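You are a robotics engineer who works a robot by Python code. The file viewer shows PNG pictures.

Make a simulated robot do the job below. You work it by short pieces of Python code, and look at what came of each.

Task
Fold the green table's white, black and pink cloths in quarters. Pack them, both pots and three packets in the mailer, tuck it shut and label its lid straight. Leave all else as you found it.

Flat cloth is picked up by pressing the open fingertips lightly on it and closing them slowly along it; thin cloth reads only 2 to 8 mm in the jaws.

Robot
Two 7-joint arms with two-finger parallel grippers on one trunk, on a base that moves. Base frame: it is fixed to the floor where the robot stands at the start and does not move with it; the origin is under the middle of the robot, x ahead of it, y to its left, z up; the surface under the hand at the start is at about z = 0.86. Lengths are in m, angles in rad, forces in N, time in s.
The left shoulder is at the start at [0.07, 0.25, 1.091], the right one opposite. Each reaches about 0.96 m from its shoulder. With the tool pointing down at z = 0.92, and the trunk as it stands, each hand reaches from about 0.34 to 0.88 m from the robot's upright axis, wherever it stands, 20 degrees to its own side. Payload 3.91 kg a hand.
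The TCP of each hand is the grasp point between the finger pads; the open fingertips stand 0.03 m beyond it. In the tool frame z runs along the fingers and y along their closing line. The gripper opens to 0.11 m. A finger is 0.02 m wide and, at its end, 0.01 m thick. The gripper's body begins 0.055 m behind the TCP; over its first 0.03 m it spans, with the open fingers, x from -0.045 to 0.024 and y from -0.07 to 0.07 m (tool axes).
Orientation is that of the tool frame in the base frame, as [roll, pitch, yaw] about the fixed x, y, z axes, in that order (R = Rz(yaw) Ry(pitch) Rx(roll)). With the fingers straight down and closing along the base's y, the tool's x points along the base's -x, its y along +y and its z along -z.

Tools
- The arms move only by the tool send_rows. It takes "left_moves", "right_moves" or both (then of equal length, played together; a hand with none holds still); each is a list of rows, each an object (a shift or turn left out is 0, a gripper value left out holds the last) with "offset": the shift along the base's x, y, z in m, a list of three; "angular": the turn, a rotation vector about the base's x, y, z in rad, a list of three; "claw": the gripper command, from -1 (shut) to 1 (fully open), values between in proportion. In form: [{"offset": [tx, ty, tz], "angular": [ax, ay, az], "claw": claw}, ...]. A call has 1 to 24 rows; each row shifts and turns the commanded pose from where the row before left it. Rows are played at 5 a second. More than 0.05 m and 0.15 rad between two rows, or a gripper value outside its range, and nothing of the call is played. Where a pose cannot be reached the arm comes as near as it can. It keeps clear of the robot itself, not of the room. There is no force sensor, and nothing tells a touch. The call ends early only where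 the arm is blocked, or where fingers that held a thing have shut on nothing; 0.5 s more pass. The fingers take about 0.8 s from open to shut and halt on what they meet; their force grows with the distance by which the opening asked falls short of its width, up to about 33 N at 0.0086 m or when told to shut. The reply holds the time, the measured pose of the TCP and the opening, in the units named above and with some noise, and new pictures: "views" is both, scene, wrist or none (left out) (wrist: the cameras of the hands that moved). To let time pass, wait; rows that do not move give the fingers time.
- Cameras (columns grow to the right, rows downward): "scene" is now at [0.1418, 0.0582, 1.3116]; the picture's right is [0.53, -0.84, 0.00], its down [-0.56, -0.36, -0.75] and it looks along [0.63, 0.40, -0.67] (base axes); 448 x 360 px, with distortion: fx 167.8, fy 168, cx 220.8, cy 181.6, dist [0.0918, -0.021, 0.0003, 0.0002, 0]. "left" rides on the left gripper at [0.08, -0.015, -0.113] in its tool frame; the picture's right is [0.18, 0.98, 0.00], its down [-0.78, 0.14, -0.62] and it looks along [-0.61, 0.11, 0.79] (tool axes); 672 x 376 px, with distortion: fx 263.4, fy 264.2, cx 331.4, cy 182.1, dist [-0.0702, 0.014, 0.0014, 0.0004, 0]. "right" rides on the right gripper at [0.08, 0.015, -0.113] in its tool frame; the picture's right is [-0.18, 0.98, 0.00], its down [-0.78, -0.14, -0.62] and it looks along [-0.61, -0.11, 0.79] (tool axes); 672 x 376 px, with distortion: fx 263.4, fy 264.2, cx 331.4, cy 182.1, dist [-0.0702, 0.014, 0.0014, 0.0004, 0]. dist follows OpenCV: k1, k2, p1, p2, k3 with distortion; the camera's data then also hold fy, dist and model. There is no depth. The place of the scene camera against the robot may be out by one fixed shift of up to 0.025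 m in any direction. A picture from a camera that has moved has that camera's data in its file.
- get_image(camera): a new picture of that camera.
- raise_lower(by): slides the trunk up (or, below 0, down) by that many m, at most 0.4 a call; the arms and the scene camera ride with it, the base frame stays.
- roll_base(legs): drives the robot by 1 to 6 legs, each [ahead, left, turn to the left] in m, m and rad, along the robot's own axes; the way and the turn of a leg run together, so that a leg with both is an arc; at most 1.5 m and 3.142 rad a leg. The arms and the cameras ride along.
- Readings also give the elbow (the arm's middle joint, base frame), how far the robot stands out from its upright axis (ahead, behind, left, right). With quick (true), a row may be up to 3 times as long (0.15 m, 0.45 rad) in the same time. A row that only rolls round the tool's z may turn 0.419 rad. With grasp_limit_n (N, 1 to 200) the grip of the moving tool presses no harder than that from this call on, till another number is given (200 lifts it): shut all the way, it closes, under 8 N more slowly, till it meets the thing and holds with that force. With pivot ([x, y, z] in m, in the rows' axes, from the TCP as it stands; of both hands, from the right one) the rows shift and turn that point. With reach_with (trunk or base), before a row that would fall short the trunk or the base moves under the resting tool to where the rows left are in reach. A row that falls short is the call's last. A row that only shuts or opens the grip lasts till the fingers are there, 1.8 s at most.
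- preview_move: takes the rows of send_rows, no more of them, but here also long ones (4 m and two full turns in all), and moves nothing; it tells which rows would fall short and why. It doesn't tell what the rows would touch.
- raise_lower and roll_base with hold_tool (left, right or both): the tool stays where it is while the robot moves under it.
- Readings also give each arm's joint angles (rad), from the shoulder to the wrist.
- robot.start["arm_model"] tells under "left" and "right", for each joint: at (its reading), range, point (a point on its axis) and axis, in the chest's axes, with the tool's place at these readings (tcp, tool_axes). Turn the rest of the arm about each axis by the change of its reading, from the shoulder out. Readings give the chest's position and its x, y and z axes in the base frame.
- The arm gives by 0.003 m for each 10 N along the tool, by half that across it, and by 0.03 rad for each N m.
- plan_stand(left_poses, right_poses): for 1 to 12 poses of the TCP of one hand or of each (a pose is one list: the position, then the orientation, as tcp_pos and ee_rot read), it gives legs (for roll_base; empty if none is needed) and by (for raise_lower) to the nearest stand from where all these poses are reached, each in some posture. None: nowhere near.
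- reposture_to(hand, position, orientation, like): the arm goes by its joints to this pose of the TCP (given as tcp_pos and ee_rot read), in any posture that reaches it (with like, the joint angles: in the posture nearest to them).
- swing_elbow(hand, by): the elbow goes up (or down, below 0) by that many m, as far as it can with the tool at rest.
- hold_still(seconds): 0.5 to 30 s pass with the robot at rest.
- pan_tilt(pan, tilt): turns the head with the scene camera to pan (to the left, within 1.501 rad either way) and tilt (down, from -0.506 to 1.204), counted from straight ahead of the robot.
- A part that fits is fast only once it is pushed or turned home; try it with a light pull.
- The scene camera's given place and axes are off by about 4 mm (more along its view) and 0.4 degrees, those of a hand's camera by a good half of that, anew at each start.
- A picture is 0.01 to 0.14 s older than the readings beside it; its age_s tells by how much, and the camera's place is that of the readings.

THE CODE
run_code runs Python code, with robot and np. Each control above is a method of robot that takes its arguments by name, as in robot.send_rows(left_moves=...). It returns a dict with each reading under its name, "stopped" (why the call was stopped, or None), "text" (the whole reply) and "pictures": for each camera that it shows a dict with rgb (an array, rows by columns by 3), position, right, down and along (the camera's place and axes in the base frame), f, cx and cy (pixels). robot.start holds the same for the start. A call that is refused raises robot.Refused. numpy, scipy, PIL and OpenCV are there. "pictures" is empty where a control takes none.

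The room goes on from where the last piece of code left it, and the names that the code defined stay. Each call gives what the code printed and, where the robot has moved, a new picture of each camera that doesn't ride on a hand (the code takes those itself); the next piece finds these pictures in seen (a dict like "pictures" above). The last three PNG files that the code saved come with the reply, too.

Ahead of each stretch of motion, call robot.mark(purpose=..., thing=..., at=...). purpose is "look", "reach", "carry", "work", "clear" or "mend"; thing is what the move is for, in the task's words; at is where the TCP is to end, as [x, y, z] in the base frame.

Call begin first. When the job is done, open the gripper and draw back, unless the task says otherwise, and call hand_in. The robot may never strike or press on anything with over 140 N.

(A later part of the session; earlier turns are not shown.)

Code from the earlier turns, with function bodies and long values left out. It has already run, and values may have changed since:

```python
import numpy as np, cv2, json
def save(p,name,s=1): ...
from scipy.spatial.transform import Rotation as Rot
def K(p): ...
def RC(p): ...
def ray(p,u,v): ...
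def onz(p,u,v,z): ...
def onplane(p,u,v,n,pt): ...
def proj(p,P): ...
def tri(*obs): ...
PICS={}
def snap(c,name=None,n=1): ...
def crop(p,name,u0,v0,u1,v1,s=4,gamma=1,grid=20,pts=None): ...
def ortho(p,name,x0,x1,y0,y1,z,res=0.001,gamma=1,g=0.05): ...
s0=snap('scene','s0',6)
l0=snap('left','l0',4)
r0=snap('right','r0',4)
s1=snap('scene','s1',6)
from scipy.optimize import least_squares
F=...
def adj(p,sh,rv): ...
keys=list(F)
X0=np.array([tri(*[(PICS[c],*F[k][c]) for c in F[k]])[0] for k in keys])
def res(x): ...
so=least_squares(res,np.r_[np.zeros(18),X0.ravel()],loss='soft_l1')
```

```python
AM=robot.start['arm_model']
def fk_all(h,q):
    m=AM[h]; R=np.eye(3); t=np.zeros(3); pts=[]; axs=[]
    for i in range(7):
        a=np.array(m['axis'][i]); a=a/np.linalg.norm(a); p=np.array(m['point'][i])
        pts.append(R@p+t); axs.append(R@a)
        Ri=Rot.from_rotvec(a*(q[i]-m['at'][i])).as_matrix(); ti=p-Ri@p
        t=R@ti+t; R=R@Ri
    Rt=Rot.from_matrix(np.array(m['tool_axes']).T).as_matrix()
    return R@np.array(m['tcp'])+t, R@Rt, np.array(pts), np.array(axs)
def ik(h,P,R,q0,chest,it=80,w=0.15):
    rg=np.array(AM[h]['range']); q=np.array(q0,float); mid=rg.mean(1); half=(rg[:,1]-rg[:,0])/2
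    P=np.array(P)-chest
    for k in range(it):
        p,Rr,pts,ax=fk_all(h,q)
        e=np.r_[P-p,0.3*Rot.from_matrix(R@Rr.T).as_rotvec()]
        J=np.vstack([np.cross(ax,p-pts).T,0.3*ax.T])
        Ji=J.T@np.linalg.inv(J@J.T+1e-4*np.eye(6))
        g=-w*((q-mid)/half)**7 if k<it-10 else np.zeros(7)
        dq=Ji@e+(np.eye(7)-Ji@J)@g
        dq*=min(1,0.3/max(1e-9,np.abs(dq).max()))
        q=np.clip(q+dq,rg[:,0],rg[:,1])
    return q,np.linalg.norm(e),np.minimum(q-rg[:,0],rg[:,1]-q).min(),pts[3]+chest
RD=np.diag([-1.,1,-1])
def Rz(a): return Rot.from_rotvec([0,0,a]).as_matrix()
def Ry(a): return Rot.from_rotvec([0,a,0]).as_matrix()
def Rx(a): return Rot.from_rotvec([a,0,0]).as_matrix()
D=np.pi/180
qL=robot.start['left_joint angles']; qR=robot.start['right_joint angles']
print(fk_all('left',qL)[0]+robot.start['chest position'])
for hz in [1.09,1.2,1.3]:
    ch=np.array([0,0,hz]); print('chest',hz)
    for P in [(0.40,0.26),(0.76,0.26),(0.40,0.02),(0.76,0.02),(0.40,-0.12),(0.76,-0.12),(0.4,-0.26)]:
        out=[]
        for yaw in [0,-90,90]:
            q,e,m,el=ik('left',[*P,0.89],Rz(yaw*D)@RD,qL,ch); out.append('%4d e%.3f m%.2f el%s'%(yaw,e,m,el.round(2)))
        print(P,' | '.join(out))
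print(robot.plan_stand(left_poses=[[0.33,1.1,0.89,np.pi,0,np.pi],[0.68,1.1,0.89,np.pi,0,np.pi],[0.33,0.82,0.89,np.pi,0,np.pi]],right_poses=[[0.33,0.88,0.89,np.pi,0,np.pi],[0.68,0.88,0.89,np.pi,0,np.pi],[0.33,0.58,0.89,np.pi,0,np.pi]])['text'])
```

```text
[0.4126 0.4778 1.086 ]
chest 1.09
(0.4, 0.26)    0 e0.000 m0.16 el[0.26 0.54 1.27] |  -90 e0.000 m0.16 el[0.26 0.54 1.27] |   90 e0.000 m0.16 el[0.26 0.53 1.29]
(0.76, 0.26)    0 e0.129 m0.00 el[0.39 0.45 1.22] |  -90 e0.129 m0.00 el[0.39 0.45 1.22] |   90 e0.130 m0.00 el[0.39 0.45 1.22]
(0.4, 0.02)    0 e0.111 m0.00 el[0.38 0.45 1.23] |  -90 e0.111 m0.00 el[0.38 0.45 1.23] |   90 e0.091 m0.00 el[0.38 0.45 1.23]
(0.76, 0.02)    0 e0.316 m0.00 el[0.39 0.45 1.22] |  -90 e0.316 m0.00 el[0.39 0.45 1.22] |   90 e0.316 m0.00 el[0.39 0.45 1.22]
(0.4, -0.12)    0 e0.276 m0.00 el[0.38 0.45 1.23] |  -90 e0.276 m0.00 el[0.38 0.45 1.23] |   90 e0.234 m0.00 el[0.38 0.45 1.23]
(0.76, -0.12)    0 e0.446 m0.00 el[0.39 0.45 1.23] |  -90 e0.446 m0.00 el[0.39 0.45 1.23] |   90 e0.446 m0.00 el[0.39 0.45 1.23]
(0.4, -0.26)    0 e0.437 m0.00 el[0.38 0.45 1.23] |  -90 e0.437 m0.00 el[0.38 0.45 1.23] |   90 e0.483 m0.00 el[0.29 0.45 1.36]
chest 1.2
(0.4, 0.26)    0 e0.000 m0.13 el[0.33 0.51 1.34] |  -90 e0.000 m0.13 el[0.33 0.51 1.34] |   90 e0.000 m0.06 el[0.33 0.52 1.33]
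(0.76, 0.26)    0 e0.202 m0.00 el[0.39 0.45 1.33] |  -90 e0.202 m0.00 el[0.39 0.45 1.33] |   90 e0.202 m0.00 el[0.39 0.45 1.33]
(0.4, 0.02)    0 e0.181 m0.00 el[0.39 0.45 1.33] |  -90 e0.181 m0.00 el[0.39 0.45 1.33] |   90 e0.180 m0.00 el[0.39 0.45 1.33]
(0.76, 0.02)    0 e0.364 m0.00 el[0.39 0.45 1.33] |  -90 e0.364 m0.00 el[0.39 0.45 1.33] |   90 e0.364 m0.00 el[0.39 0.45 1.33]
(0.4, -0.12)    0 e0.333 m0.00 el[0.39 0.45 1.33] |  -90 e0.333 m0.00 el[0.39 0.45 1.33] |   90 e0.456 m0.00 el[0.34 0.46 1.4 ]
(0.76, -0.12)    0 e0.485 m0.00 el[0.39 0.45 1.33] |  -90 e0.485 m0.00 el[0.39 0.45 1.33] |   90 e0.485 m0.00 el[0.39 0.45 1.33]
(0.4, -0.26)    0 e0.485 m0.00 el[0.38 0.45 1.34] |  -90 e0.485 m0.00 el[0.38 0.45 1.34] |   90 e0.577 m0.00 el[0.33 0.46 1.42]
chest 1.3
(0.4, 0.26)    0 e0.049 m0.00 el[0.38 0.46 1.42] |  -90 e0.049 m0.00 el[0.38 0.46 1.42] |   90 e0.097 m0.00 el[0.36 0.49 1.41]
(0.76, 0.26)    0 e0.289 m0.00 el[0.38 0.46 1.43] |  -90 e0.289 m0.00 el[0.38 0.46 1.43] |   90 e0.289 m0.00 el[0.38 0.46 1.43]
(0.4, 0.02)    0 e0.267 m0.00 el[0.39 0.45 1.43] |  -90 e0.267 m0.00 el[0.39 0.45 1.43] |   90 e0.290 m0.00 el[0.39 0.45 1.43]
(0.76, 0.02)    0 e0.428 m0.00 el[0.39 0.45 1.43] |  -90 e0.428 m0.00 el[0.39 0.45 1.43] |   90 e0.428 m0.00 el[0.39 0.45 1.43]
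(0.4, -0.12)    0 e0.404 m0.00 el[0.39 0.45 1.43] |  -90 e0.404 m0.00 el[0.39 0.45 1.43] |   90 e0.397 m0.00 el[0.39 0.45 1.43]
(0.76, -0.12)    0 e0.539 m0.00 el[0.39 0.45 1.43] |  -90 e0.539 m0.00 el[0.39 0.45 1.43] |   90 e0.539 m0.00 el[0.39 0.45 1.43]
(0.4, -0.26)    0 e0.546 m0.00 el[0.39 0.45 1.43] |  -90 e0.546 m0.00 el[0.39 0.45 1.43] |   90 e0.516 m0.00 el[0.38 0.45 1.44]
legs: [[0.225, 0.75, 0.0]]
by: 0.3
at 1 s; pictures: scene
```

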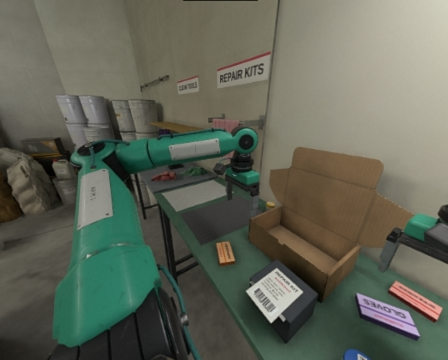

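```python
qLa=np.array(qR); qLb=np.array([1.873,0.089,-1.511,1.478,-1.278+np.pi,-1.681,-1.724+np.pi])
for hz in [1.09,1.2,1.3]:
    ch=np.array([0,0,hz]); print('chest',hz)
    for P in [(0.36,0.26),(0.76,0.26),(0.36,0.02),(0.76,0.02),(0.36,-0.12),(0.76,-0.12),(0.4,-0.26)]:
        out=[]
        for q0 in [qLa,qLb]:
            q,e,m,el=ik('left',[*P,0.89],RD,q0,ch); out.append('e%.3f m%.2f el%s q%s'%(e,m,el.round(2),q.round(1)))
        print(P,' | '.join(out))
r=robot.preview_move(left_moves=[{'offset':[0.25,-0.2,0.0]},{'offset':[0,0,-0.18]}]); print(r)
```

```text
chest 1.09
(0.36, 0.26) e0.000 m0.05 el[0.24 0.61 1.1 ] q[ 1.6  1.2 -1.7  2.5 -1.6  1.5 -1.9] | e0.000 m0.05 el[0.24 0.61 1.1 ] q[ 1.6  1.2 -1.7  2.5  1.5 -1.5  1.3]
(0.76, 0.26) e0.000 m0.37 el[0.43 0.42 1.1 ] q[ 1.6  0.5 -1.7  1.  -1.5  1.5 -2.6] | e0.000 m0.49 el[0.43 0.42 1.1 ] q[ 1.6  0.5 -1.7  1.   1.6 -1.5  0.5]
(0.36, 0.02) e0.000 m0.27 el[0.44 0.37 1.15] q[ 1.7  0.4 -1.8  2.2 -1.5  1.4 -1.3] | e0.000 m0.27 el[0.44 0.37 1.15] q[ 1.7  0.4 -1.8  2.2  1.6 -1.4  1.9]
(0.76, 0.02) e0.000 m0.45 el[0.47 0.25 1.1 ] q[ 1.6  0.  -1.7  0.8 -1.5  1.5 -2.4] | e0.000 m0.45 el[0.47 0.25 1.09] q[ 1.6  0.  -1.6  0.8  1.6 -1.5  0.7]
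(0.36, -0.12) e0.000 m0.40 el[0.46 0.23 1.16] q[ 1.7 -0.  -1.7  1.9 -1.5  1.4 -1.2] | e0.000 m0.40 el[0.46 0.23 1.15] q[ 1.7  0.  -1.7  1.9  1.7 -1.4  1.9]
(0.76, -0.12) e0.060 m0.10 el[0.43 0.07 1.08] q[ 1.6 -0.3 -1.6  0.3 -1.5  1.5 -2.5] | e0.060 m0.10 el[0.43 0.07 1.09] q[ 1.6 -0.3 -1.6  0.3  1.5 -1.6  0.7]
(0.4, -0.26) e0.000 m0.09 el[0.44 0.11 1.12] q[ 1.7 -0.3 -1.7  1.4 -1.5  1.4 -1.4] | e0.000 m0.09 el[0.44 0.11 1.12] q[ 1.6 -0.3 -1.7  1.4  1.7 -1.5  1.7]
chest 1.2
(0.36, 0.26) e0.000 m0.11 el[0.24 0.6  1.15] q[ 1.3  1.1 -1.7  2.4 -1.9  1.4 -1.8] | e0.000 m0.11 el[0.24 0.6  1.15] q[ 1.3  1.1 -1.7  2.4  1.2 -1.4  1.3]
(0.76, 0.26) e0.000 m0.34 el[0.43 0.41 1.15] q[ 1.4  0.5 -1.7  0.9 -1.6  1.4 -2.7] | e0.000 m0.60 el[0.43 0.41 1.14] q[ 1.4  0.5 -1.6  0.9  1.5 -1.4  0.5]
(0.36, 0.02) e0.000 m0.33 el[0.44 0.37 1.16] q[ 1.5  0.4 -1.8  2.2 -1.8  1.4 -1.3] | e0.000 m0.33 el[0.44 0.38 1.14] q[ 1.4  0.4 -1.8  2.2  1.3 -1.4  1.8]
(0.76, 0.02) e0.000 m0.41 el[0.46 0.23 1.14] q[ 1.4  0.  -1.7  0.7 -1.6  1.4 -2.5] | e0.000 m0.41 el[0.46 0.23 1.13] q[ 1.4  0.  -1.6  0.7  1.5 -1.4  0.7]
(0.36, -0.12) e0.000 m0.40 el[0.46 0.23 1.16] q[ 1.5 -0.  -1.8  1.9 -1.7  1.4 -1.2] | e0.000 m0.41 el[0.46 0.23 1.14] q[ 1.4  0.  -1.8  1.9  1.4 -1.4  1.9]
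(0.76, -0.12) e0.060 m0.12 el[0.42 0.07 1.14] q[ 1.4 -0.3 -1.6  0.3 -1.6  1.4 -2.5] | e0.060 m0.12 el[0.42 0.07 1.14] q[ 1.4 -0.3 -1.6  0.3  1.5 -1.4  0.7]
(0.4, -0.26) e0.000 m0.09 el[0.43 0.11 1.13] q[ 1.4 -0.3 -1.7  1.4 -1.7  1.5 -1.4] | e0.000 m0.09 el[0.43 0.11 1.12] q[ 1.3 -0.3 -1.7  1.4  1.4 -1.5  1.7]
chest 1.3
(0.36, 0.26) e0.000 m0.26 el[0.24 0.59 1.2 ] q[ 1.1  1.1 -1.7  2.3 -2.2  1.3 -1.9] | e0.000 m0.26 el[0.24 0.59 1.19] q[ 1.   1.1 -1.7  2.3  1.  -1.3  1.3]
(0.76, 0.26) e0.000 m0.27 el[0.43 0.38 1.2 ] q[ 1.3  0.4 -1.6  0.8 -1.6  1.3 -2.7] | e0.000 m0.71 el[0.43 0.38 1.18] q[ 1.3  0.4 -1.5  0.8  1.4 -1.3  0.4]
(0.36, 0.02) e0.000 m0.46 el[0.42 0.37 1.17] q[ 1.2  0.4 -1.9  2.1 -2.1  1.4 -1.3] | e0.000 m0.46 el[0.41 0.38 1.14] q[ 1.2  0.4 -1.8  2.1  1.  -1.4  1.8]
(0.76, 0.02) e0.000 m0.29 el[0.44 0.18 1.18] q[ 1.3 -0.1 -1.6  0.4 -1.7  1.3 -2.6] | e0.000 m0.29 el[0.44 0.18 1.18] q[ 1.3 -0.1 -1.5  0.4  1.4 -1.3  0.5]
(0.36, -0.12) e0.000 m0.41 el[0.44 0.23 1.17] q[ 1.2  0.  -1.9  1.8 -2.   1.4 -1.3] | e0.000 m0.43 el[0.43 0.24 1.14] q[ 1.2  0.  -1.8  1.8  1.1 -1.4  1.8]
(0.76, -0.12) e0.048 m0.13 el[0.41 0.07 1.19] q[ 1.3 -0.3 -1.7  0.4 -1.6  1.3 -2.4] | e0.047 m0.13 el[0.41 0.07 1.19] q[ 1.3 -0.3 -1.7  0.4  1.5 -1.3  0.7]
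(0.4, -0.26) e0.000 m0.08 el[0.41 0.1  1.14] q[ 1.1 -0.3 -1.7  1.3 -1.9  1.4 -1.5] | e0.000 m0.09 el[0.4  0.11 1.12] q[ 1.1 -0.3 -1.7  1.3  1.1 -1.5  1.6]
{'stopped': None, 'text': 'every row is in reach', 'every row is in reach': '', 'pictures': {}}
at 1 s; pictures: scene
```

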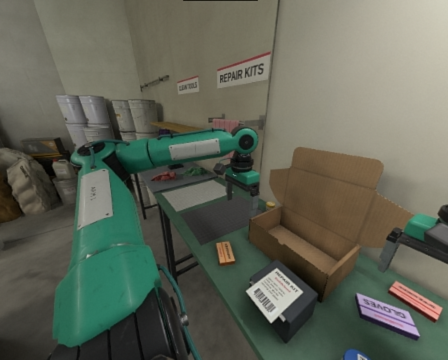

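```python
robot.mark(purpose='reach',thing='white cloth',at=[0.376,1.33,1.23])
r=robot.roll_base(legs=[[-0.04,0.85,0]]); print(r['text'])
r=robot.raise_lower(by=0.15)
r=robot.pan_tilt(pan=0.0,tilt=0.75); print(r['text'])
s2=snap('scene','s2',6); l2=snap('left','l2',4); r2=snap('right','r2',4)
save(s2,'a.png',3); save(l2,'b.png',2); save(r2,'c.png',2)
```

```text
clock: 6.2
left_tcp_pos: [0.3557, 1.3258, 1.0803]
left_ee_rot: [-3.133, 0.002, -3.122]
left_grip_width: 0.1099
left_joint angles: [0.086, 1.873, 0.215, 2.002, 1.976, -1.7, 0.475]
left_elbow: [0.0151, 1.468, 1.2151]
right_tcp_pos: [0.4789, 0.946, 1.0649]
right_ee_rot: [-3.138, -0.005, -3.121]
right_grip_width: 0.1099
right_joint angles: [1.873, 0.086, -1.511, 1.477, -1.276, 1.682, -1.724]
right_elbow: [0.4089, 0.5818, 1.2111]
trunk travel left (down, up): [-0.526, 0.414]
robot x, y, heading: [-0.0486, 0.8383, 0.02]
stands out: [0.57, 0.29, 0.72, 0.32]
chest position: [-0.0459, 0.8385, 1.0904]
chest axes: [[0.9997, 0.0236, -0.0032], [-0.0236, 0.9997, -0.0025], [0.0032, 0.0026, 1.0]]
head pan, tilt: [1.002, 0.4]
clock: 10.3
left_tcp_pos: [0.3561, 1.3256, 1.2305]
left_ee_rot: [-3.135, 0.002, -3.122]
left_grip_width: 0.1099
left_joint angles: [0.086, 1.871, 0.216, 2.002, 1.976, -1.703, 0.475]
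left_elbow: [0.0149, 1.4682, 1.3642]
right_tcp_pos: [0.4789, 0.9456, 1.215]
right_ee_rot: [-3.14, -0.005, -3.121]
right_grip_width: 0.1099
right_joint angles: [1.873, 0.087, -1.511, 1.478, -1.274, 1.681, -1.723]
right_elbow: [0.4081, 0.5818, 1.3609]
trunk travel left (down, up): [-0.676, 0.264]
robot x, y, heading: [-0.0486, 0.8382, 0.019]
stands out: [0.57, 0.29, 0.72, 0.32]
chest position: [-0.0452, 0.8381, 1.2403]
chest axes: [[0.9997, 0.0235, -0.0032], [-0.0235, 0.9997, -0.002], [0.0032, 0.0021, 1.0]]
head pan, tilt: [0.002, 0.75]
at 10 s; pictures: scene, a.png, b.png, c.png
```

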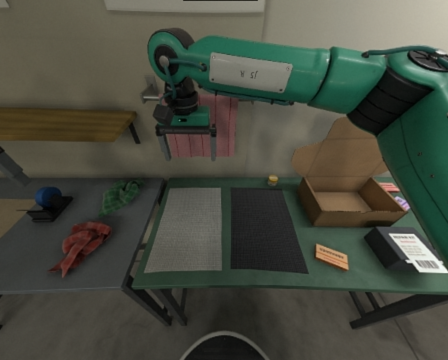

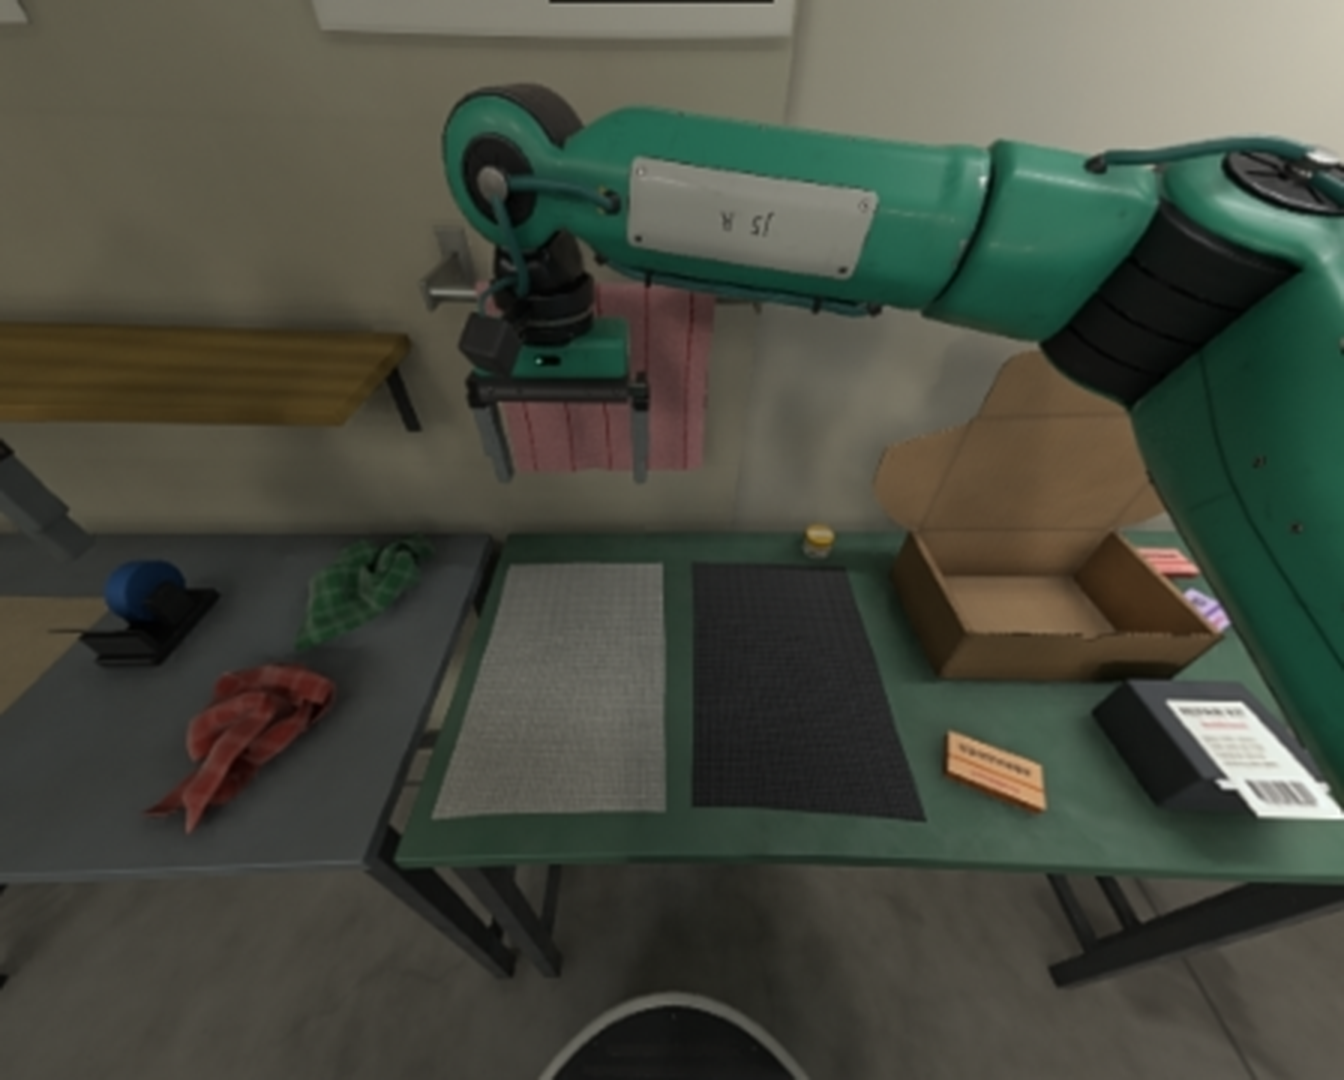

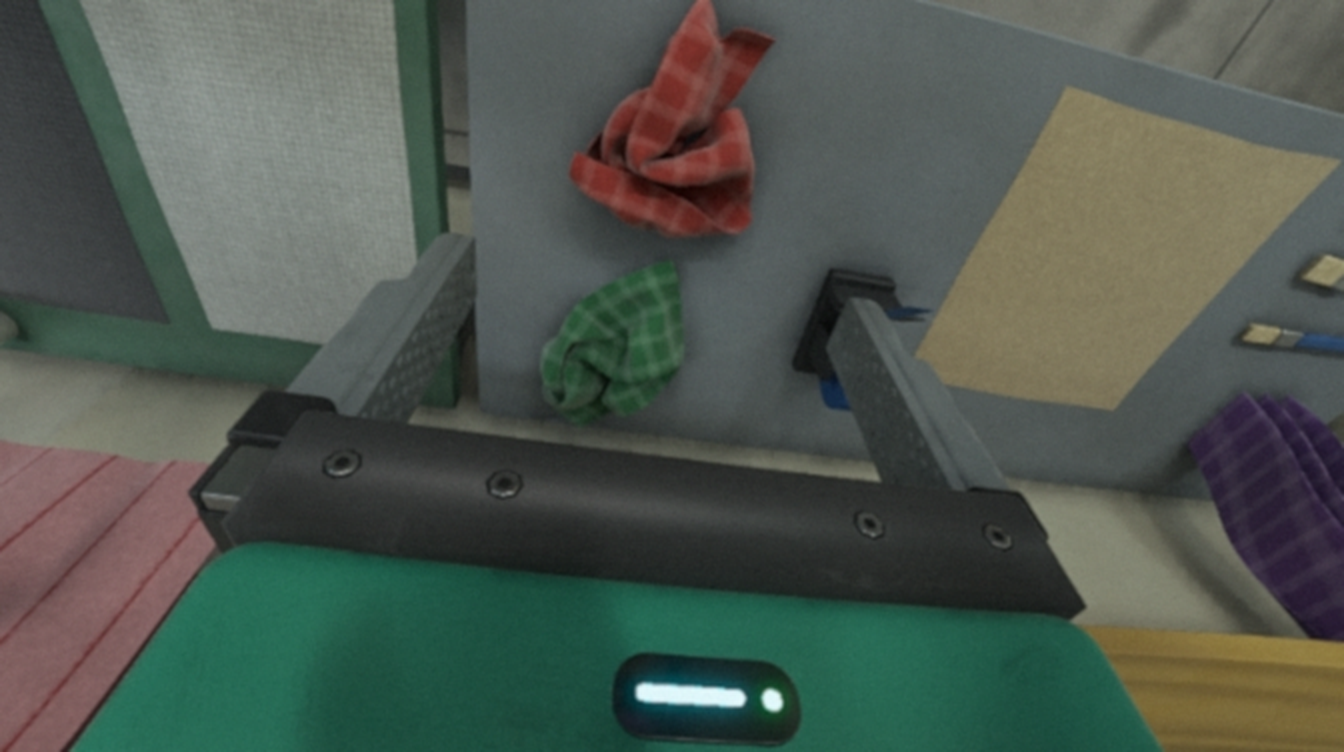

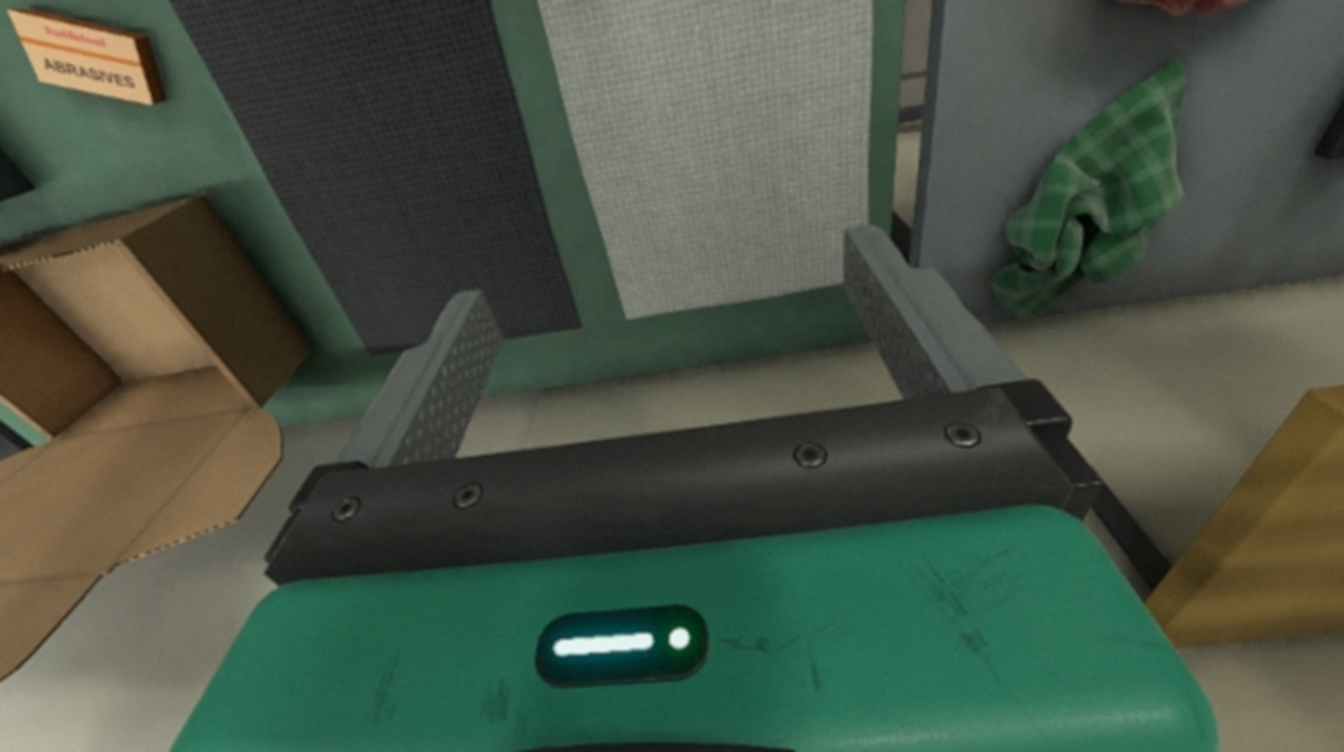

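```python
crop(s2,'a.png',130,65,270,170,8,0.8,10)
crop(s2,'b.png',130,165,330,295,6,0.7,10)
crop(s0,'c.png',65,10,175,110,9,0.7,10)
print({k:v for k,v in s2.items() if k!='rgb'})
```

```text
{'position': array([0.1074, 0.8425, 1.4588]), 'right': array([ 0.0252, -0.9997,  0.002 ]), 'down': array([-0.6845, -0.0187, -0.7288]), 'along': array([ 0.7286,  0.017 , -0.6848]), 'f': 167.8, 'cx': 220.8, 'cy': 181.6, 'fy': 168.0, 'dist': array([ 0.0918, -0.021 ,  0.0003,  0.0002,  0.    ]), 'model': 'radial', 'age_s': 0.103}
at 10 s; pictures: a.png, b.png, c.png
```

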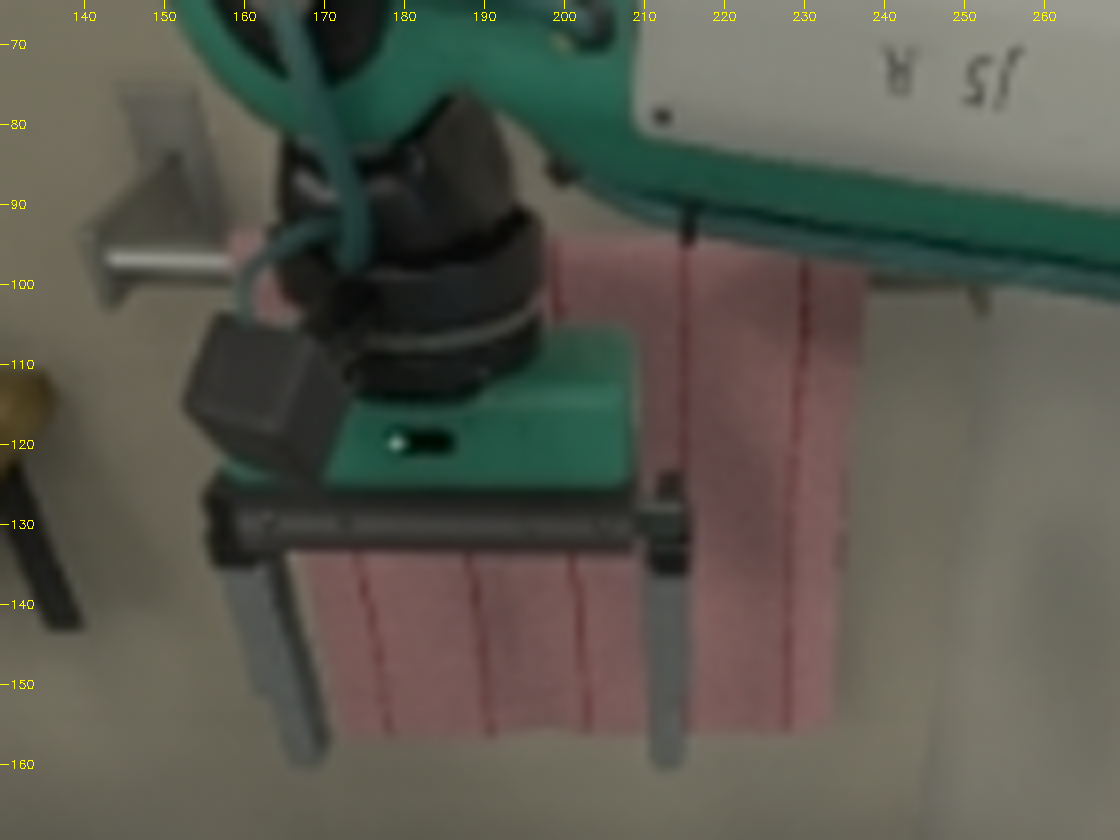

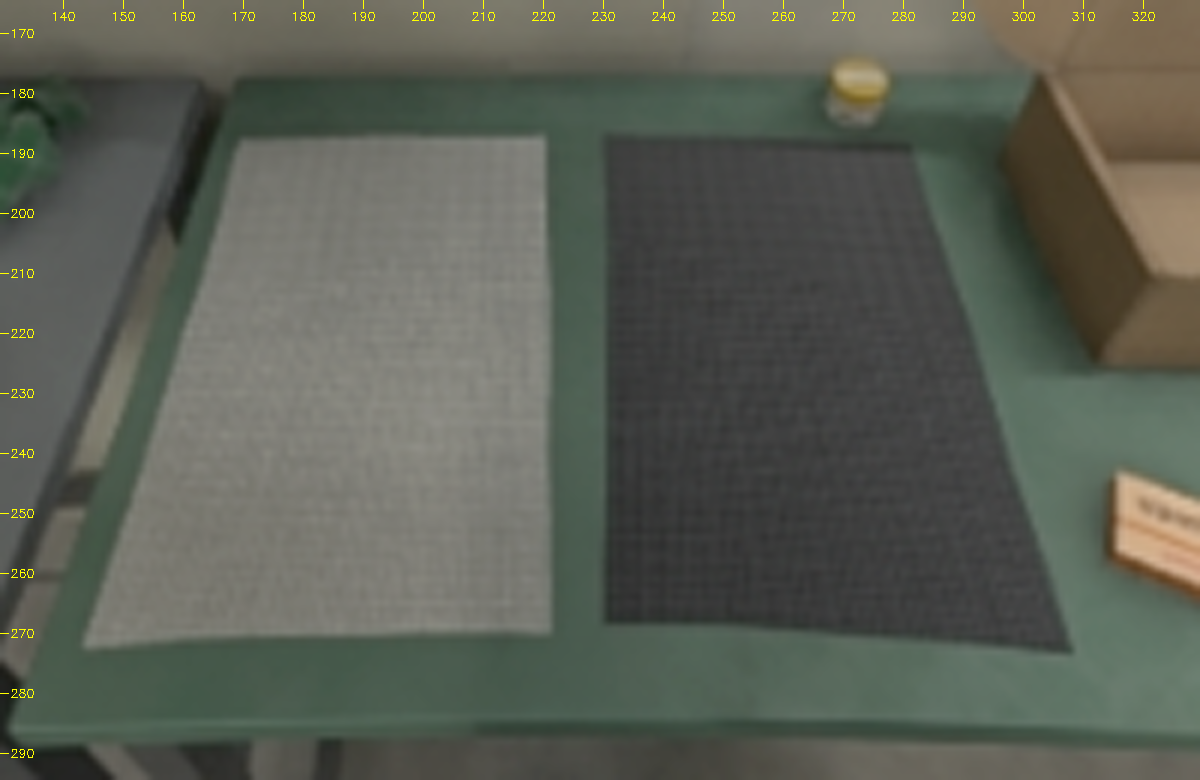

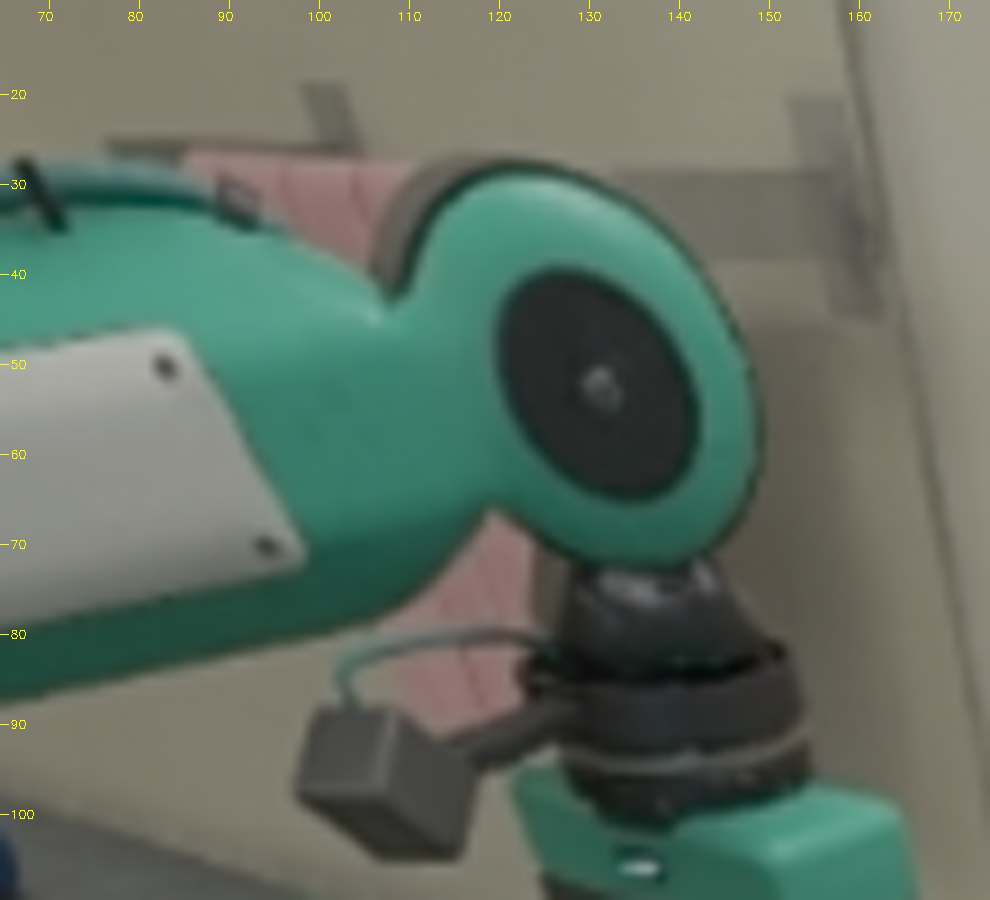

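```python
def px(X,Y,u0,v0,s): return (u0+X/s-.5, v0+Y/s-.5)
F.update({
'wh_fl':{'s2':px(238,139,130,165,6),'s0':(125,124.5),'s1':(213,179.6),'l0':(602,255)},
'wh_fr':{'s2':px(546,136,130,165,6),'r2':px(626,319,0,0,2),'l2':px(213,329,0,0,2)},
'wh_nl':{'s2':px(82,650,130,165,6),'s0':px(153,461,0,0,3),'s1':px(485,580,0,0,3)},
'wh_nr':{'s2':px(553,634,130,165,6),'s0':px(251,512,0,0,3),'s1':px(531,633,0,0,3),'l0':px(1325,83,0,0,2)},
'blk_fl':{'s2':px(604,134,130,165,6),'r2':px(581,328,0,0,2),'l2':px(170,323,0,0,2)},
'blk_fr':{'s2':px(911,145,130,165,6),'r2':px(369,352,0,0,2)},
'blk_nl':{'s2':px(604,623,130,165,6),'l0':(638.5,39),'s1':(179.7,215)},
'blk_nr':{'s2':px(1074,655,130,165,6),'s0':px(383,587,0,0,3),'s1':px(601,734,0,0,3)},
'pk_tl':{'s2':px(228,232,130,65,8),'s0':px(184,150,65,10,9),'s1':px(206,170,190,100,9)},
'pk_tr':{'s2':px(870,250,130,65,8),'s1':px(439,188,190,100,9)},
'pk_bl':{'s2':px(343,738,130,65,8),'s0':px(400,700,65,10,9)},
'flb':{'s2':px(1098,367,130,165,6),'r2':px(205,196,0,0,2),'l0':px(955,367,20,0,3),'s1':px(53,628,240,135,6)},
'abr':{'r2':px(152,104,0,0,2),'l0':px(1052,203,20,0,3),'s2':px(1117,470,130,165,6)},
})
F['flt'].update({'r2':px(121,238,0,0,2),'s2':px(1150,278,130,165,6)})
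F['inbl'].update({'r2':px(121,382,0,0,2)})
keys=list(F); X0=np.array([tri(*[(PICS[c],*F[k][c]) for c in F[k]])[0] for k in keys])
def cams(x):
    P={'s0':adj(s0,x[:3],x[3:6]),'s1':adj(s1,x[:3],x[3:6]),'s2':adj(s2,x[:3]+x[18:21],x[3:6]+x[27:30]),
    'l0':adj(l0,x[6:9],x[9:12]),'r0':adj(r0,x[12:15],x[15:18]),'l2':adj(l2,x[6:9]+x[18:21]+x[21:24],x[9:12]+x[30:33]),'r2':adj(r2,x[12:15]+x[18:21]+x[24:27],x[15:18]+x[33:36])}
    return P
def res(x):
    P=cams(x); X=x[36:].reshape(-1,3); r=[]
    for i,k in enumerate(keys):
        for c,uv in F[k].items(): r+=list((proj(P[c],X[i])[0]-uv)/0.5)
    r+=list(x[:3]/0.015)+list(x[3:6]/0.005)+list(x[6:9]/0.003)+list(x[9:12]/0.005)+list(x[12:15]/0.003)+list(x[15:18]/0.005)+list(x[18:21]/[0.004,0.004,0.001])+list(x[21:27]/0.001)+list(x[27:36]/0.003)
    return np.array(r)
so=least_squares(res,np.r_[np.zeros(36),X0.ravel()],loss='soft_l1')
print(so.x[:36].reshape(-1,3)); print(so.fun.round(1))
PT=dict(zip(keys,so.x[36:].reshape(-1,3)))
for k in keys: print(k,PT[k])
```

```text
[[-0.0086  0.0036  0.0007]
 [-0.0045 -0.0091  0.0009]
 [ 0.0016  0.0023 -0.0061]
 [ 0.0028  0.0069  0.0003]
 [-0.0012 -0.0026  0.0058]
 [ 0.0025  0.0041  0.002 ]
 [ 0.0008  0.0039 -0.0003]
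 [-0.0001 -0.     -0.0001]
 [ 0.0002 -0.0001 -0.0003]
 [-0.0005 -0.0012  0.0016]
 [ 0.001  -0.0001  0.0007]
 [ 0.0004  0.0013  0.0014]]
[ -0.1  -0.2   0.4   0.4  -0.7   0.1   0.3   1.7  -0.    0.7  -0.5  -0.4  -0.4   0.2  -0.4  -0.3   0.3  -0.5  -1.5  -0.    0.7   0.6   0.1   0.8   0.8  -0.8
   0.2   0.2  -0.3  -0.5   0.2  -1.    0.1   0.1  -0.5  -0.2  -0.5  -1.2   0.   -0.    0.   -0.7  -0.2   0.5  -0.1   0.3  -1.   -0.2  -0.1   0.7   0.1   0.6
  -0.1   0.1  -0.4  -2.8  -0.1   0.3  -2.    0.   -0.1  -0.5  -0.4   0.2   0.2  -0.   21.9 -11.6  31.4  -0.    0.3  -8.9  -0.1  -2.    0.4   0.9   0.2  -0.1
  -0.3  -0.2  -0.    0.4   0.   -0.6  -0.   -0.2  -0.6   0.3   0.8   0.3  -0.5  -1.1   1.6  -0.3   0.6   1.1   0.2  -0.5   0.2   0.1   0.   -0.3  -0.    0.3
  -0.4   0.7  -0.1   0.3  -0.    0.1  -0.3   0.    0.6   0.   -0.1   0.8  -0.2  -0.3   2.1  -0.5   0.1  -0.4  -0.2   0.7   0.1  -1.   -0.4   1.3  -1.5   0.1
  -0.4  -1.   -0.2   1.1  -0.2   1.1   0.    0.6   0.2  -0.1   0.4   0.9  -0.6   0.2   0.   -0.9  -1.8   0.2   0.5   0.8  -2.    0.6   1.4   0.1  -0.4  -0.9
   1.9   0.5   0.8   0.4   0.2   1.   -0.3  -0.1  -0.   -0.1   0.2  -0.1  -0.3  -0.2  -0.4   0.5   0.3  -0.    0.2   0.1   0.4   0.5]
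frt [0.4958 0.2248 0.9593]
frb [0.4955 0.2252 0.8636]
flt [0.4881 0.5054 0.9565]
g1 [0.5998 0.0739 0.8761]
g2 [0.6457 0.1031 0.8769]
lab1 [0.4237 0.3186 0.9346]
lab2 [0.4258 0.2412 0.9345]
blk_nl [0.314  0.8298 0.8603]
wh_fl [0.6794 1.1288 0.8604]
inbl [0.6097 0.3943 0.9559]
spr [0.682  0.0633 0.8713]
wh_fr [0.6925 0.875  0.8582]
wh_nl [0.2976 1.1113 0.8603]
wh_nr [0.3099 0.8587 0.8609]
blk_fl [0.6951 0.8249 0.8582]
blk_fr [0.6881 0.576  0.8571]
blk_nr [0.3103 0.582  0.8623]
pk_tl [0.6558 1.0588 1.2923]
pk_tr [0.6574 0.8156 1.2899]
pk_bl [0.6465 1.0606 1.0734]
flb [0.4884 0.5044 0.8567]
abr [0.407  0.5259 0.8733]
at 10 s; pictures: none, as the robot has not moved
```

```python
from scipy.interpolate import PchipInterpolator
from scipy.spatial.transform import Slerp
CMD={}; CLAW={'left':1.0,'right':1.0}; LAST={}
def meas(r,h): return np.array(r[h+'_tcp_pos']),Rot.from_euler('xyz',r[h+'_ee_rot']).as_matrix()
def read(n=1):
    global LAST
    rs=[robot.get_image(camera='scene') for i in range(n)]
    return rs
def sync(r,hs=('left','right')):
    for h in hs: CMD[h]=meas(r,h)
def cl(w): return float(np.clip(2*w/0.11-1,-1,1))
def tip(P,R): return np.array(P,float)-0.03*R[:,2]      # TCP for a fingertip place
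def tipof(h): return CMD[h][0]+0.03*CMD[h][1][:,2]
def O(yaw=0,pitch=0,roll=0):
    # pitch>0: fingers point ahead (+x); roll>0: fingers point left (+y); yaw about vertical first
    return Rx(roll*D)@Ry(-pitch*D)@Rz(yaw*D)@RD
def plan(W,v=0.04,w=0.12,ramp=2.0,minrows=1,start=None,claws=None):
    # W: {hand:[(tip pos,R,width or None),...]}
    st=start or CMD; cw=claws or CLAW
    hs=list(W); n=len(W[hs[0]]); P={};Rs={};C={}
    for h in hs:
        p=[st[h][0]+0.03*st[h][1][:,2]];rr=[st[h][1]];c=[cw[h]]
        for wp in W[h]:
            p.append(p[-1] if wp[0] is None else np.array(wp[0],float)); rr.append(rr[-1] if len(wp)<2 or wp[1] is None else wp[1]); c.append(c[-1] if len(wp)<3 or wp[2] is None else cl(wp[2]))
        P[h]=np.array(p);Rs[h]=Rot.from_matrix(np.array(rr));C[h]=np.array(c)
    vv=np.broadcast_to(v,(n,))
    dt=[max([0.2]+[max(np.linalg.norm(P[h][i+1]-P[h][i])/vv[i],(Rs[h][i+1]*Rs[h][i].inv()).magnitude()/w) for h in hs]) for i in range(n)]
    T=np.r_[0,np.cumsum(dt)]
    N=max(minrows,int(np.ceil(T[-1]+ramp)))
    while True:
        k=np.arange(N)+0.5; sp=np.minimum(1,np.minimum(k,N-k)/max(ramp,1e-6)); t=np.r_[0,np.cumsum(sp)]; t=np.clip(t/t[-1]*T[-1],0,T[-1])
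        out={};end={};ok=True;path={}
        for h in hs:
            pp=PchipInterpolator(T,P[h])(t); R=Slerp(T,Rs[h])(t); c=np.interp(t,T,C[h]); M=R.as_matrix()
            pp=pp-0.03*M[:,:,2]; rows=[]
            for i in range(N):
                o=pp[i+1]-pp[i]; a=(R[i+1]*R[i].inv()).as_rotvec()
                if np.linalg.norm(o)>0.0495 or np.linalg.norm(a)>0.148: ok=False
                row={'offset':o.tolist(),'angular':a.tolist()}
                if abs(c[i+1]-c[i])>1e-9: row['claw']=float(np.clip(c[i+1],-1,1))
                rows.append(row)
            out[h]=rows; end[h]=(pp[-1],M[-1],c[-1]); path[h]=(pp,M)
        if ok: return out,end,path
        N+=1
def show(r):
    s='t=%.1f'%r['clock']
    for h in ['left','right']:
        p,R=meas(r,h); e=p-CMD[h][0]; a=Rot.from_matrix(R@CMD[h][1].T).as_rotvec()
        s+='\n %s tip %s err mm %s ang %s w %.4f q %s'%(h,p+0.03*R[:,2],(e*1000).round(1),a.round(3),r[h+'_grip_width'],np.round(r[h+'_joint angles'],2))
    if r['stopped']: s+='\n STOPPED '+str(r['stopped'])
    print(s)
def prev(L=None,R=None,**k):
    W={h:x for h,x in (('left',L),('right',R)) if x}
    rows,end,path=plan(W,**k); n=len(next(iter(rows.values())))
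    if n>24:
        m=int(np.ceil(n/24)); rows={}
        for h in W:
            pp,M=path[h]; idx=list(range(0,n,m))+[n]
            rows[h]=[{'offset':(pp[b]-pp[a]).tolist(),'angular':Rot.from_matrix(M[b]@M[a].T).as_rotvec().tolist()} for a,b in zip(idx[:-1],idx[1:])]
    r=robot.preview_move(**{h+'_moves':x for h,x in rows.items()}); print(n,'rows:',r['text']); return r
def go(L=None,R=None,quiet=False,extra={},**k):
    global LAST
    W={h:x for h,x in (('left',L),('right',R)) if x}
    rows,end,path=plan(W,**k); n=len(next(iter(rows.values())))
    m=int(np.ceil(n/24)); cuts=np.linspace(0,n,m+1).round().astype(int)
    for a,b in zip(cuts[:-1],cuts[1:]):
        r=robot.send_rows(**{h+'_moves':x[a:b] for h,x in rows.items()},**extra); LAST=r
        bad=r['stopped'] or 'short' in r['text']
        for h in W:
            CMD[h]=(path[h][0][b],path[h][1][b])
            for row in rows[h][a:b]:
                if 'claw' in row: CLAW[h]=row['claw']
        if bad:
            print(r['text']); show(r); sync(r,W); raise RuntimeError('stopped')
    if not quiet: show(r)
    return r
r=robot.get_image(camera='scene'); print(r.keys())
```

```text
dict_keys(['stopped', 'text', 'taken', 'pictures'])
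at 10 s; pictures: none, as the robot has not moved
```

```python
r={'left_tcp_pos':[0.3559,1.3257,1.2305],'left_ee_rot':[-3.135,0.002,-3.122],'right_tcp_pos':[0.4789,0.9458,1.215],'right_ee_rot':[-3.14,-0.005,-3.121]}
sync(r)
ZT=0.859
Rn=O(2.5); Rf=Rz(2.5*D)@O(0,35)
N_=np.array([0.339,0.9865,ZT]); F_=np.array([0.641,1.0,ZT]); Z=np.array([0,0,1.]); Y=np.array([0,1.,0]); X=np.array([1.,0,0])
def seq(P,R,via): return [(via,R,0.05),(P+0.05*Z,R),(P,R),(P+0.14*Z,R),(P-0.125*Y+0.01*Z,R)]
prev(L=seq(N_,Rn,[0.35,1.08,1.0]),R=seq(F_,Rf,[0.6,0.98,1.0]))
prev(L=seq(F_,Rf,[0.57,1.15,1.0]),R=seq(N_,Rn,[0.37,0.96,1.0]))
```

```text
27 rows: left hand would fall short: row 7, 8, 9, 12, 13, 14 (row 7: joint 1, 2 at its end (1 is at the shoulder); short by 0.009 m and 0.0 rad; another posture of the arm reaches the last pose; with reach_with the robot looks for a place from which the rows are in reach)
29 rows: left hand would fall short: row 8, 9, 10, 11, 12, 13, 14, 15 (row 8: joint 1, 2 at its end (1 is at the shoulder); short by 0.065 m and 0.0 rad; another posture of the arm reaches the last pose; with reach_with the robot looks for a place from which the rows are in reach)
at 10 s; pictures: scene
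```

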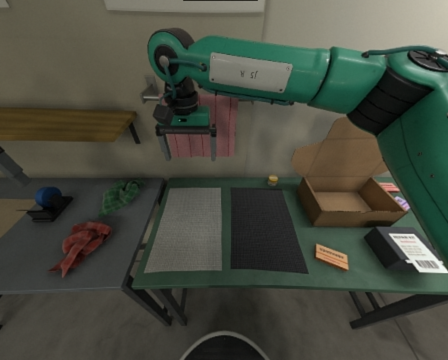

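```python
BASE=np.array([-0.0452,0.8381,1.2403]); HEAD=0.0235
def ikw(h,T,R,q0,**k):
    Rb=Rz(-HEAD); P=Rb@(tip(T,R)-BASE)
    q,e,m,el=ik(h,P,Rb@R,q0,np.zeros(3),**k); return q,e,m,Rb.T@el+BASE
def fkw(h,q):
    p,R,pts,ax=fk_all(h,q); Rb=Rz(HEAD); return Rb@p+BASE,Rb@R,pts@Rb.T+BASE
q0=np.array([0.086, 1.871, 0.216, 2.002, 1.976, -1.703, 0.475])
for seed in [qLa,qLb]:
  for T,R in [(N_+0.07*Z,Rn),(F_+0.07*Z,Rf)]:
    q,e,m,el=ikw('left',T,R,seed); print(q,round(e,4),round(m,2),el)
q1=ikw('left',N_+0.07*Z,Rn,qLb)[0]
for s in np.linspace(0,1,8):
    p,R,pts=fkw('left',q0+(q1-q0)*s); print(p,R[:,2].round(2),pts[3])
for yaw in [-90,90]:
  for P in [(0.5,0.93),(0.5,1.05),(0.5,0.64)]:
    print(yaw,P,[ (ikw(h,[*P,ZT],O(yaw),s)[0].round(1)) for h,s in [('left',qLa),('left',qLb),('right',qR)]])
```

```text
[ 1.4837  0.7427 -1.7822  2.3024 -1.7983  1.4127 -1.5375] 0.0 0.21 [0.3157 1.3507 1.2119]
[ 1.4957  0.6098 -1.8204  1.7493 -2.313   1.1234 -1.7289] 0.0 0.55 [0.348  1.3086 1.2125]
[ 1.4607  0.7467 -1.7577  2.3022  1.337  -1.4301  1.5992] 0.0 0.21 [0.314  1.3518 1.2054]
[ 1.351   0.6285 -1.6275  1.749   0.7685 -1.2146  1.3152] 0.0 0.76 [0.3373 1.3142 1.1686]
[0.3525 1.323  1.2355] [ 0.01 -0.   -1.  ] [0.015  1.4681 1.3658]
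[0.3489 1.3264 1.1643] [-0.  -0.1 -1. ] [0.0099 1.4835 1.3   ]
[0.3564 1.293  1.0977] [-0.02 -0.18 -0.98] [0.0297 1.4876 1.2374]
[0.3685 1.2313 1.0456] [-0.05 -0.24 -0.97] [0.0714 1.4802 1.187 ]
[0.3762 1.1548 1.011 ] [-0.07 -0.25 -0.97] [0.1289 1.4618 1.1559]
[0.3727 1.079  0.9897] [-0.08 -0.21 -0.97] [0.1943 1.4334 1.1483]
[0.358  1.019  0.9742] [-0.06 -0.13 -0.99] [0.2588 1.3962 1.1655]
[0.339  0.9865 0.959 ] [-0. -0. -1.] [0.314  1.3518 1.2054]
-90 (0.5, 0.93) [array([ 1.6,  0.4, -2.1,  1.7, -1.6,  1.1, -3. ]), array([ 1.3,  0.5, -1.7,  1.7,  1.3, -1.4, -0.3]), array([ 1.4,  0.1, -1.8,  1.4, -1.7,  1.3, -0.2])]
-90 (0.5, 1.05) [array([ 1.7,  0.7, -2.1,  1.8, -1.6,  1. , -3. ]), array([ 1.3,  0.8, -1.7,  1.8,  1.3, -1.4, -0.5]), array([ 1.3, -0.2, -1.7,  1.1, -1.7,  1.4, -0.2])]
-90 (0.5, 0.64) [array([ 1.4, -0.2, -1.8,  1.1, -1.6,  1.3, -3. ]), array([ 1.3, -0.2, -1.7,  1.1,  1.3, -1.4, -0.3]), array([ 1.4,  0.8, -1.7,  1.8, -1.8,  1.3, -0.5])]
90 (0.5, 0.93) [array([ 1.4,  0.5, -1.8,  1.7, -1.8,  1.3, -0.3]), array([ 1.2,  0.5, -1.5,  1.7,  1.2, -1.5,  2.8]), array([ 1.5,  0.1, -1.9,  1.4, -1.6,  1.2, -3. ])]
90 (0.5, 1.05) [array([ 1.4,  0.7, -1.7,  1.8, -1.8,  1.3, -0.5]), array([ 1.2,  0.8, -1.5,  1.8,  1.3, -1.4,  2.6]), array([ 1.4, -0.2, -1.8,  1.1, -1.6,  1.3, -3. ])]
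90 (0.5, 0.64) [array([ 1.3, -0.2, -1.7,  1.1, -1.7,  1.4, -0.2]), array([ 1.2, -0.2, -1.5,  1.1,  1.2, -1.5,  2.8]), array([ 1.7,  0.7, -2.2,  1.8, -1.6,  1. , -3. ])]
at 10 s; pictures: none, as the robot has not moved
```

```python
def eul(R): return Rot.from_matrix(R).as_euler('xyz').tolist()
robot.mark(purpose='reach',thing='white cloth',at=tip(F_+0.04*Z,Rf).tolist())
go(R=[([0.59,0.98,1.0],Rz(2.5*D)@O(0,30),0.05),(F_+0.04*Z,Rf)])
robot.mark(purpose='reach',thing='white cloth',at=tip(N_+0.055*Z,Rn).tolist())
r=robot.reposture_to(hand='left',position=tip(N_+0.055*Z,Rn).tolist(),orientation=eul(Rn),like=q1.tolist())
CMD['left']=(tip(N_+0.055*Z,Rn),Rn); show(r); print(r['text'])
l3=snap('left','l3',3); r3=snap('right','r3',3)
save(l3,'a.png',2); save(r3,'b.png',2)
```

```text
t=13.5
 left tip [0.3558 1.3253 1.2004] err mm [-0.2 -0.2 -0.1] ang [0. 0. 0.] w 0.1099 q [ 0.09  1.87  0.22  2.    1.98 -1.7   0.48]
 right tip [0.6403 0.9987 0.9004] err mm [-0.7 -1.2  1.3] ang [-0.004 -0.002  0.002] w 0.0499 q [ 1.54 -0.11 -1.97  1.24 -2.14  1.12 -1.54]
t=17.8
 left tip [0.339  0.9863 0.9138] err mm [ 0.1 -0.3 -0.2] ang [ 0.003  0.003 -0.002] w 0.1099 q [ 1.4   0.74 -1.74  2.3   1.29 -1.45  1.6 ]
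 right tip [0.6401 0.9987 0.9   ] err mm [-0.9 -1.2  1. ] ang [-0.005 -0.     0.002] w 0.0499 q [ 1.54 -0.11 -1.97  1.24 -2.14  1.12 -1.54]
clock: 17.8
left_tcp_pos: [0.3391, 0.9862, 0.9438]
left_ee_rot: [3.138, -0.003, -3.1]
left_grip_width: 0.1099
left_joint angles: [1.403, 0.744, -1.735, 2.299, 1.293, -1.452, 1.602]
left_elbow: [0.312, 1.351, 1.1859]
right_tcp_pos: [0.6229, 0.998, 0.9246]
right_ee_rot: [-3.136, 0.611, -3.093]
right_grip_width: 0.0499
right_joint angles: [1.536, -0.112, -1.967, 1.243, -2.145, 1.121, -1.541]
right_elbow: [0.4201, 0.66, 1.2192]
trunk travel left (down, up): [-0.676, 0.264]
robot x, y, heading: [-0.0486, 0.8382, 0.019]
stands out: [0.7, 0.29, 0.58, 0.31]
chest position: [-0.0442, 0.8374, 1.2405]
chest axes: [[0.9997, 0.0234, -0.0041], [-0.0234, 0.9997, -0.0013], [0.0041, 0.0014, 1.0]]
head pan, tilt: [0.002, 0.75]
at 18 s; pictures: scene, a.png, b.png
```

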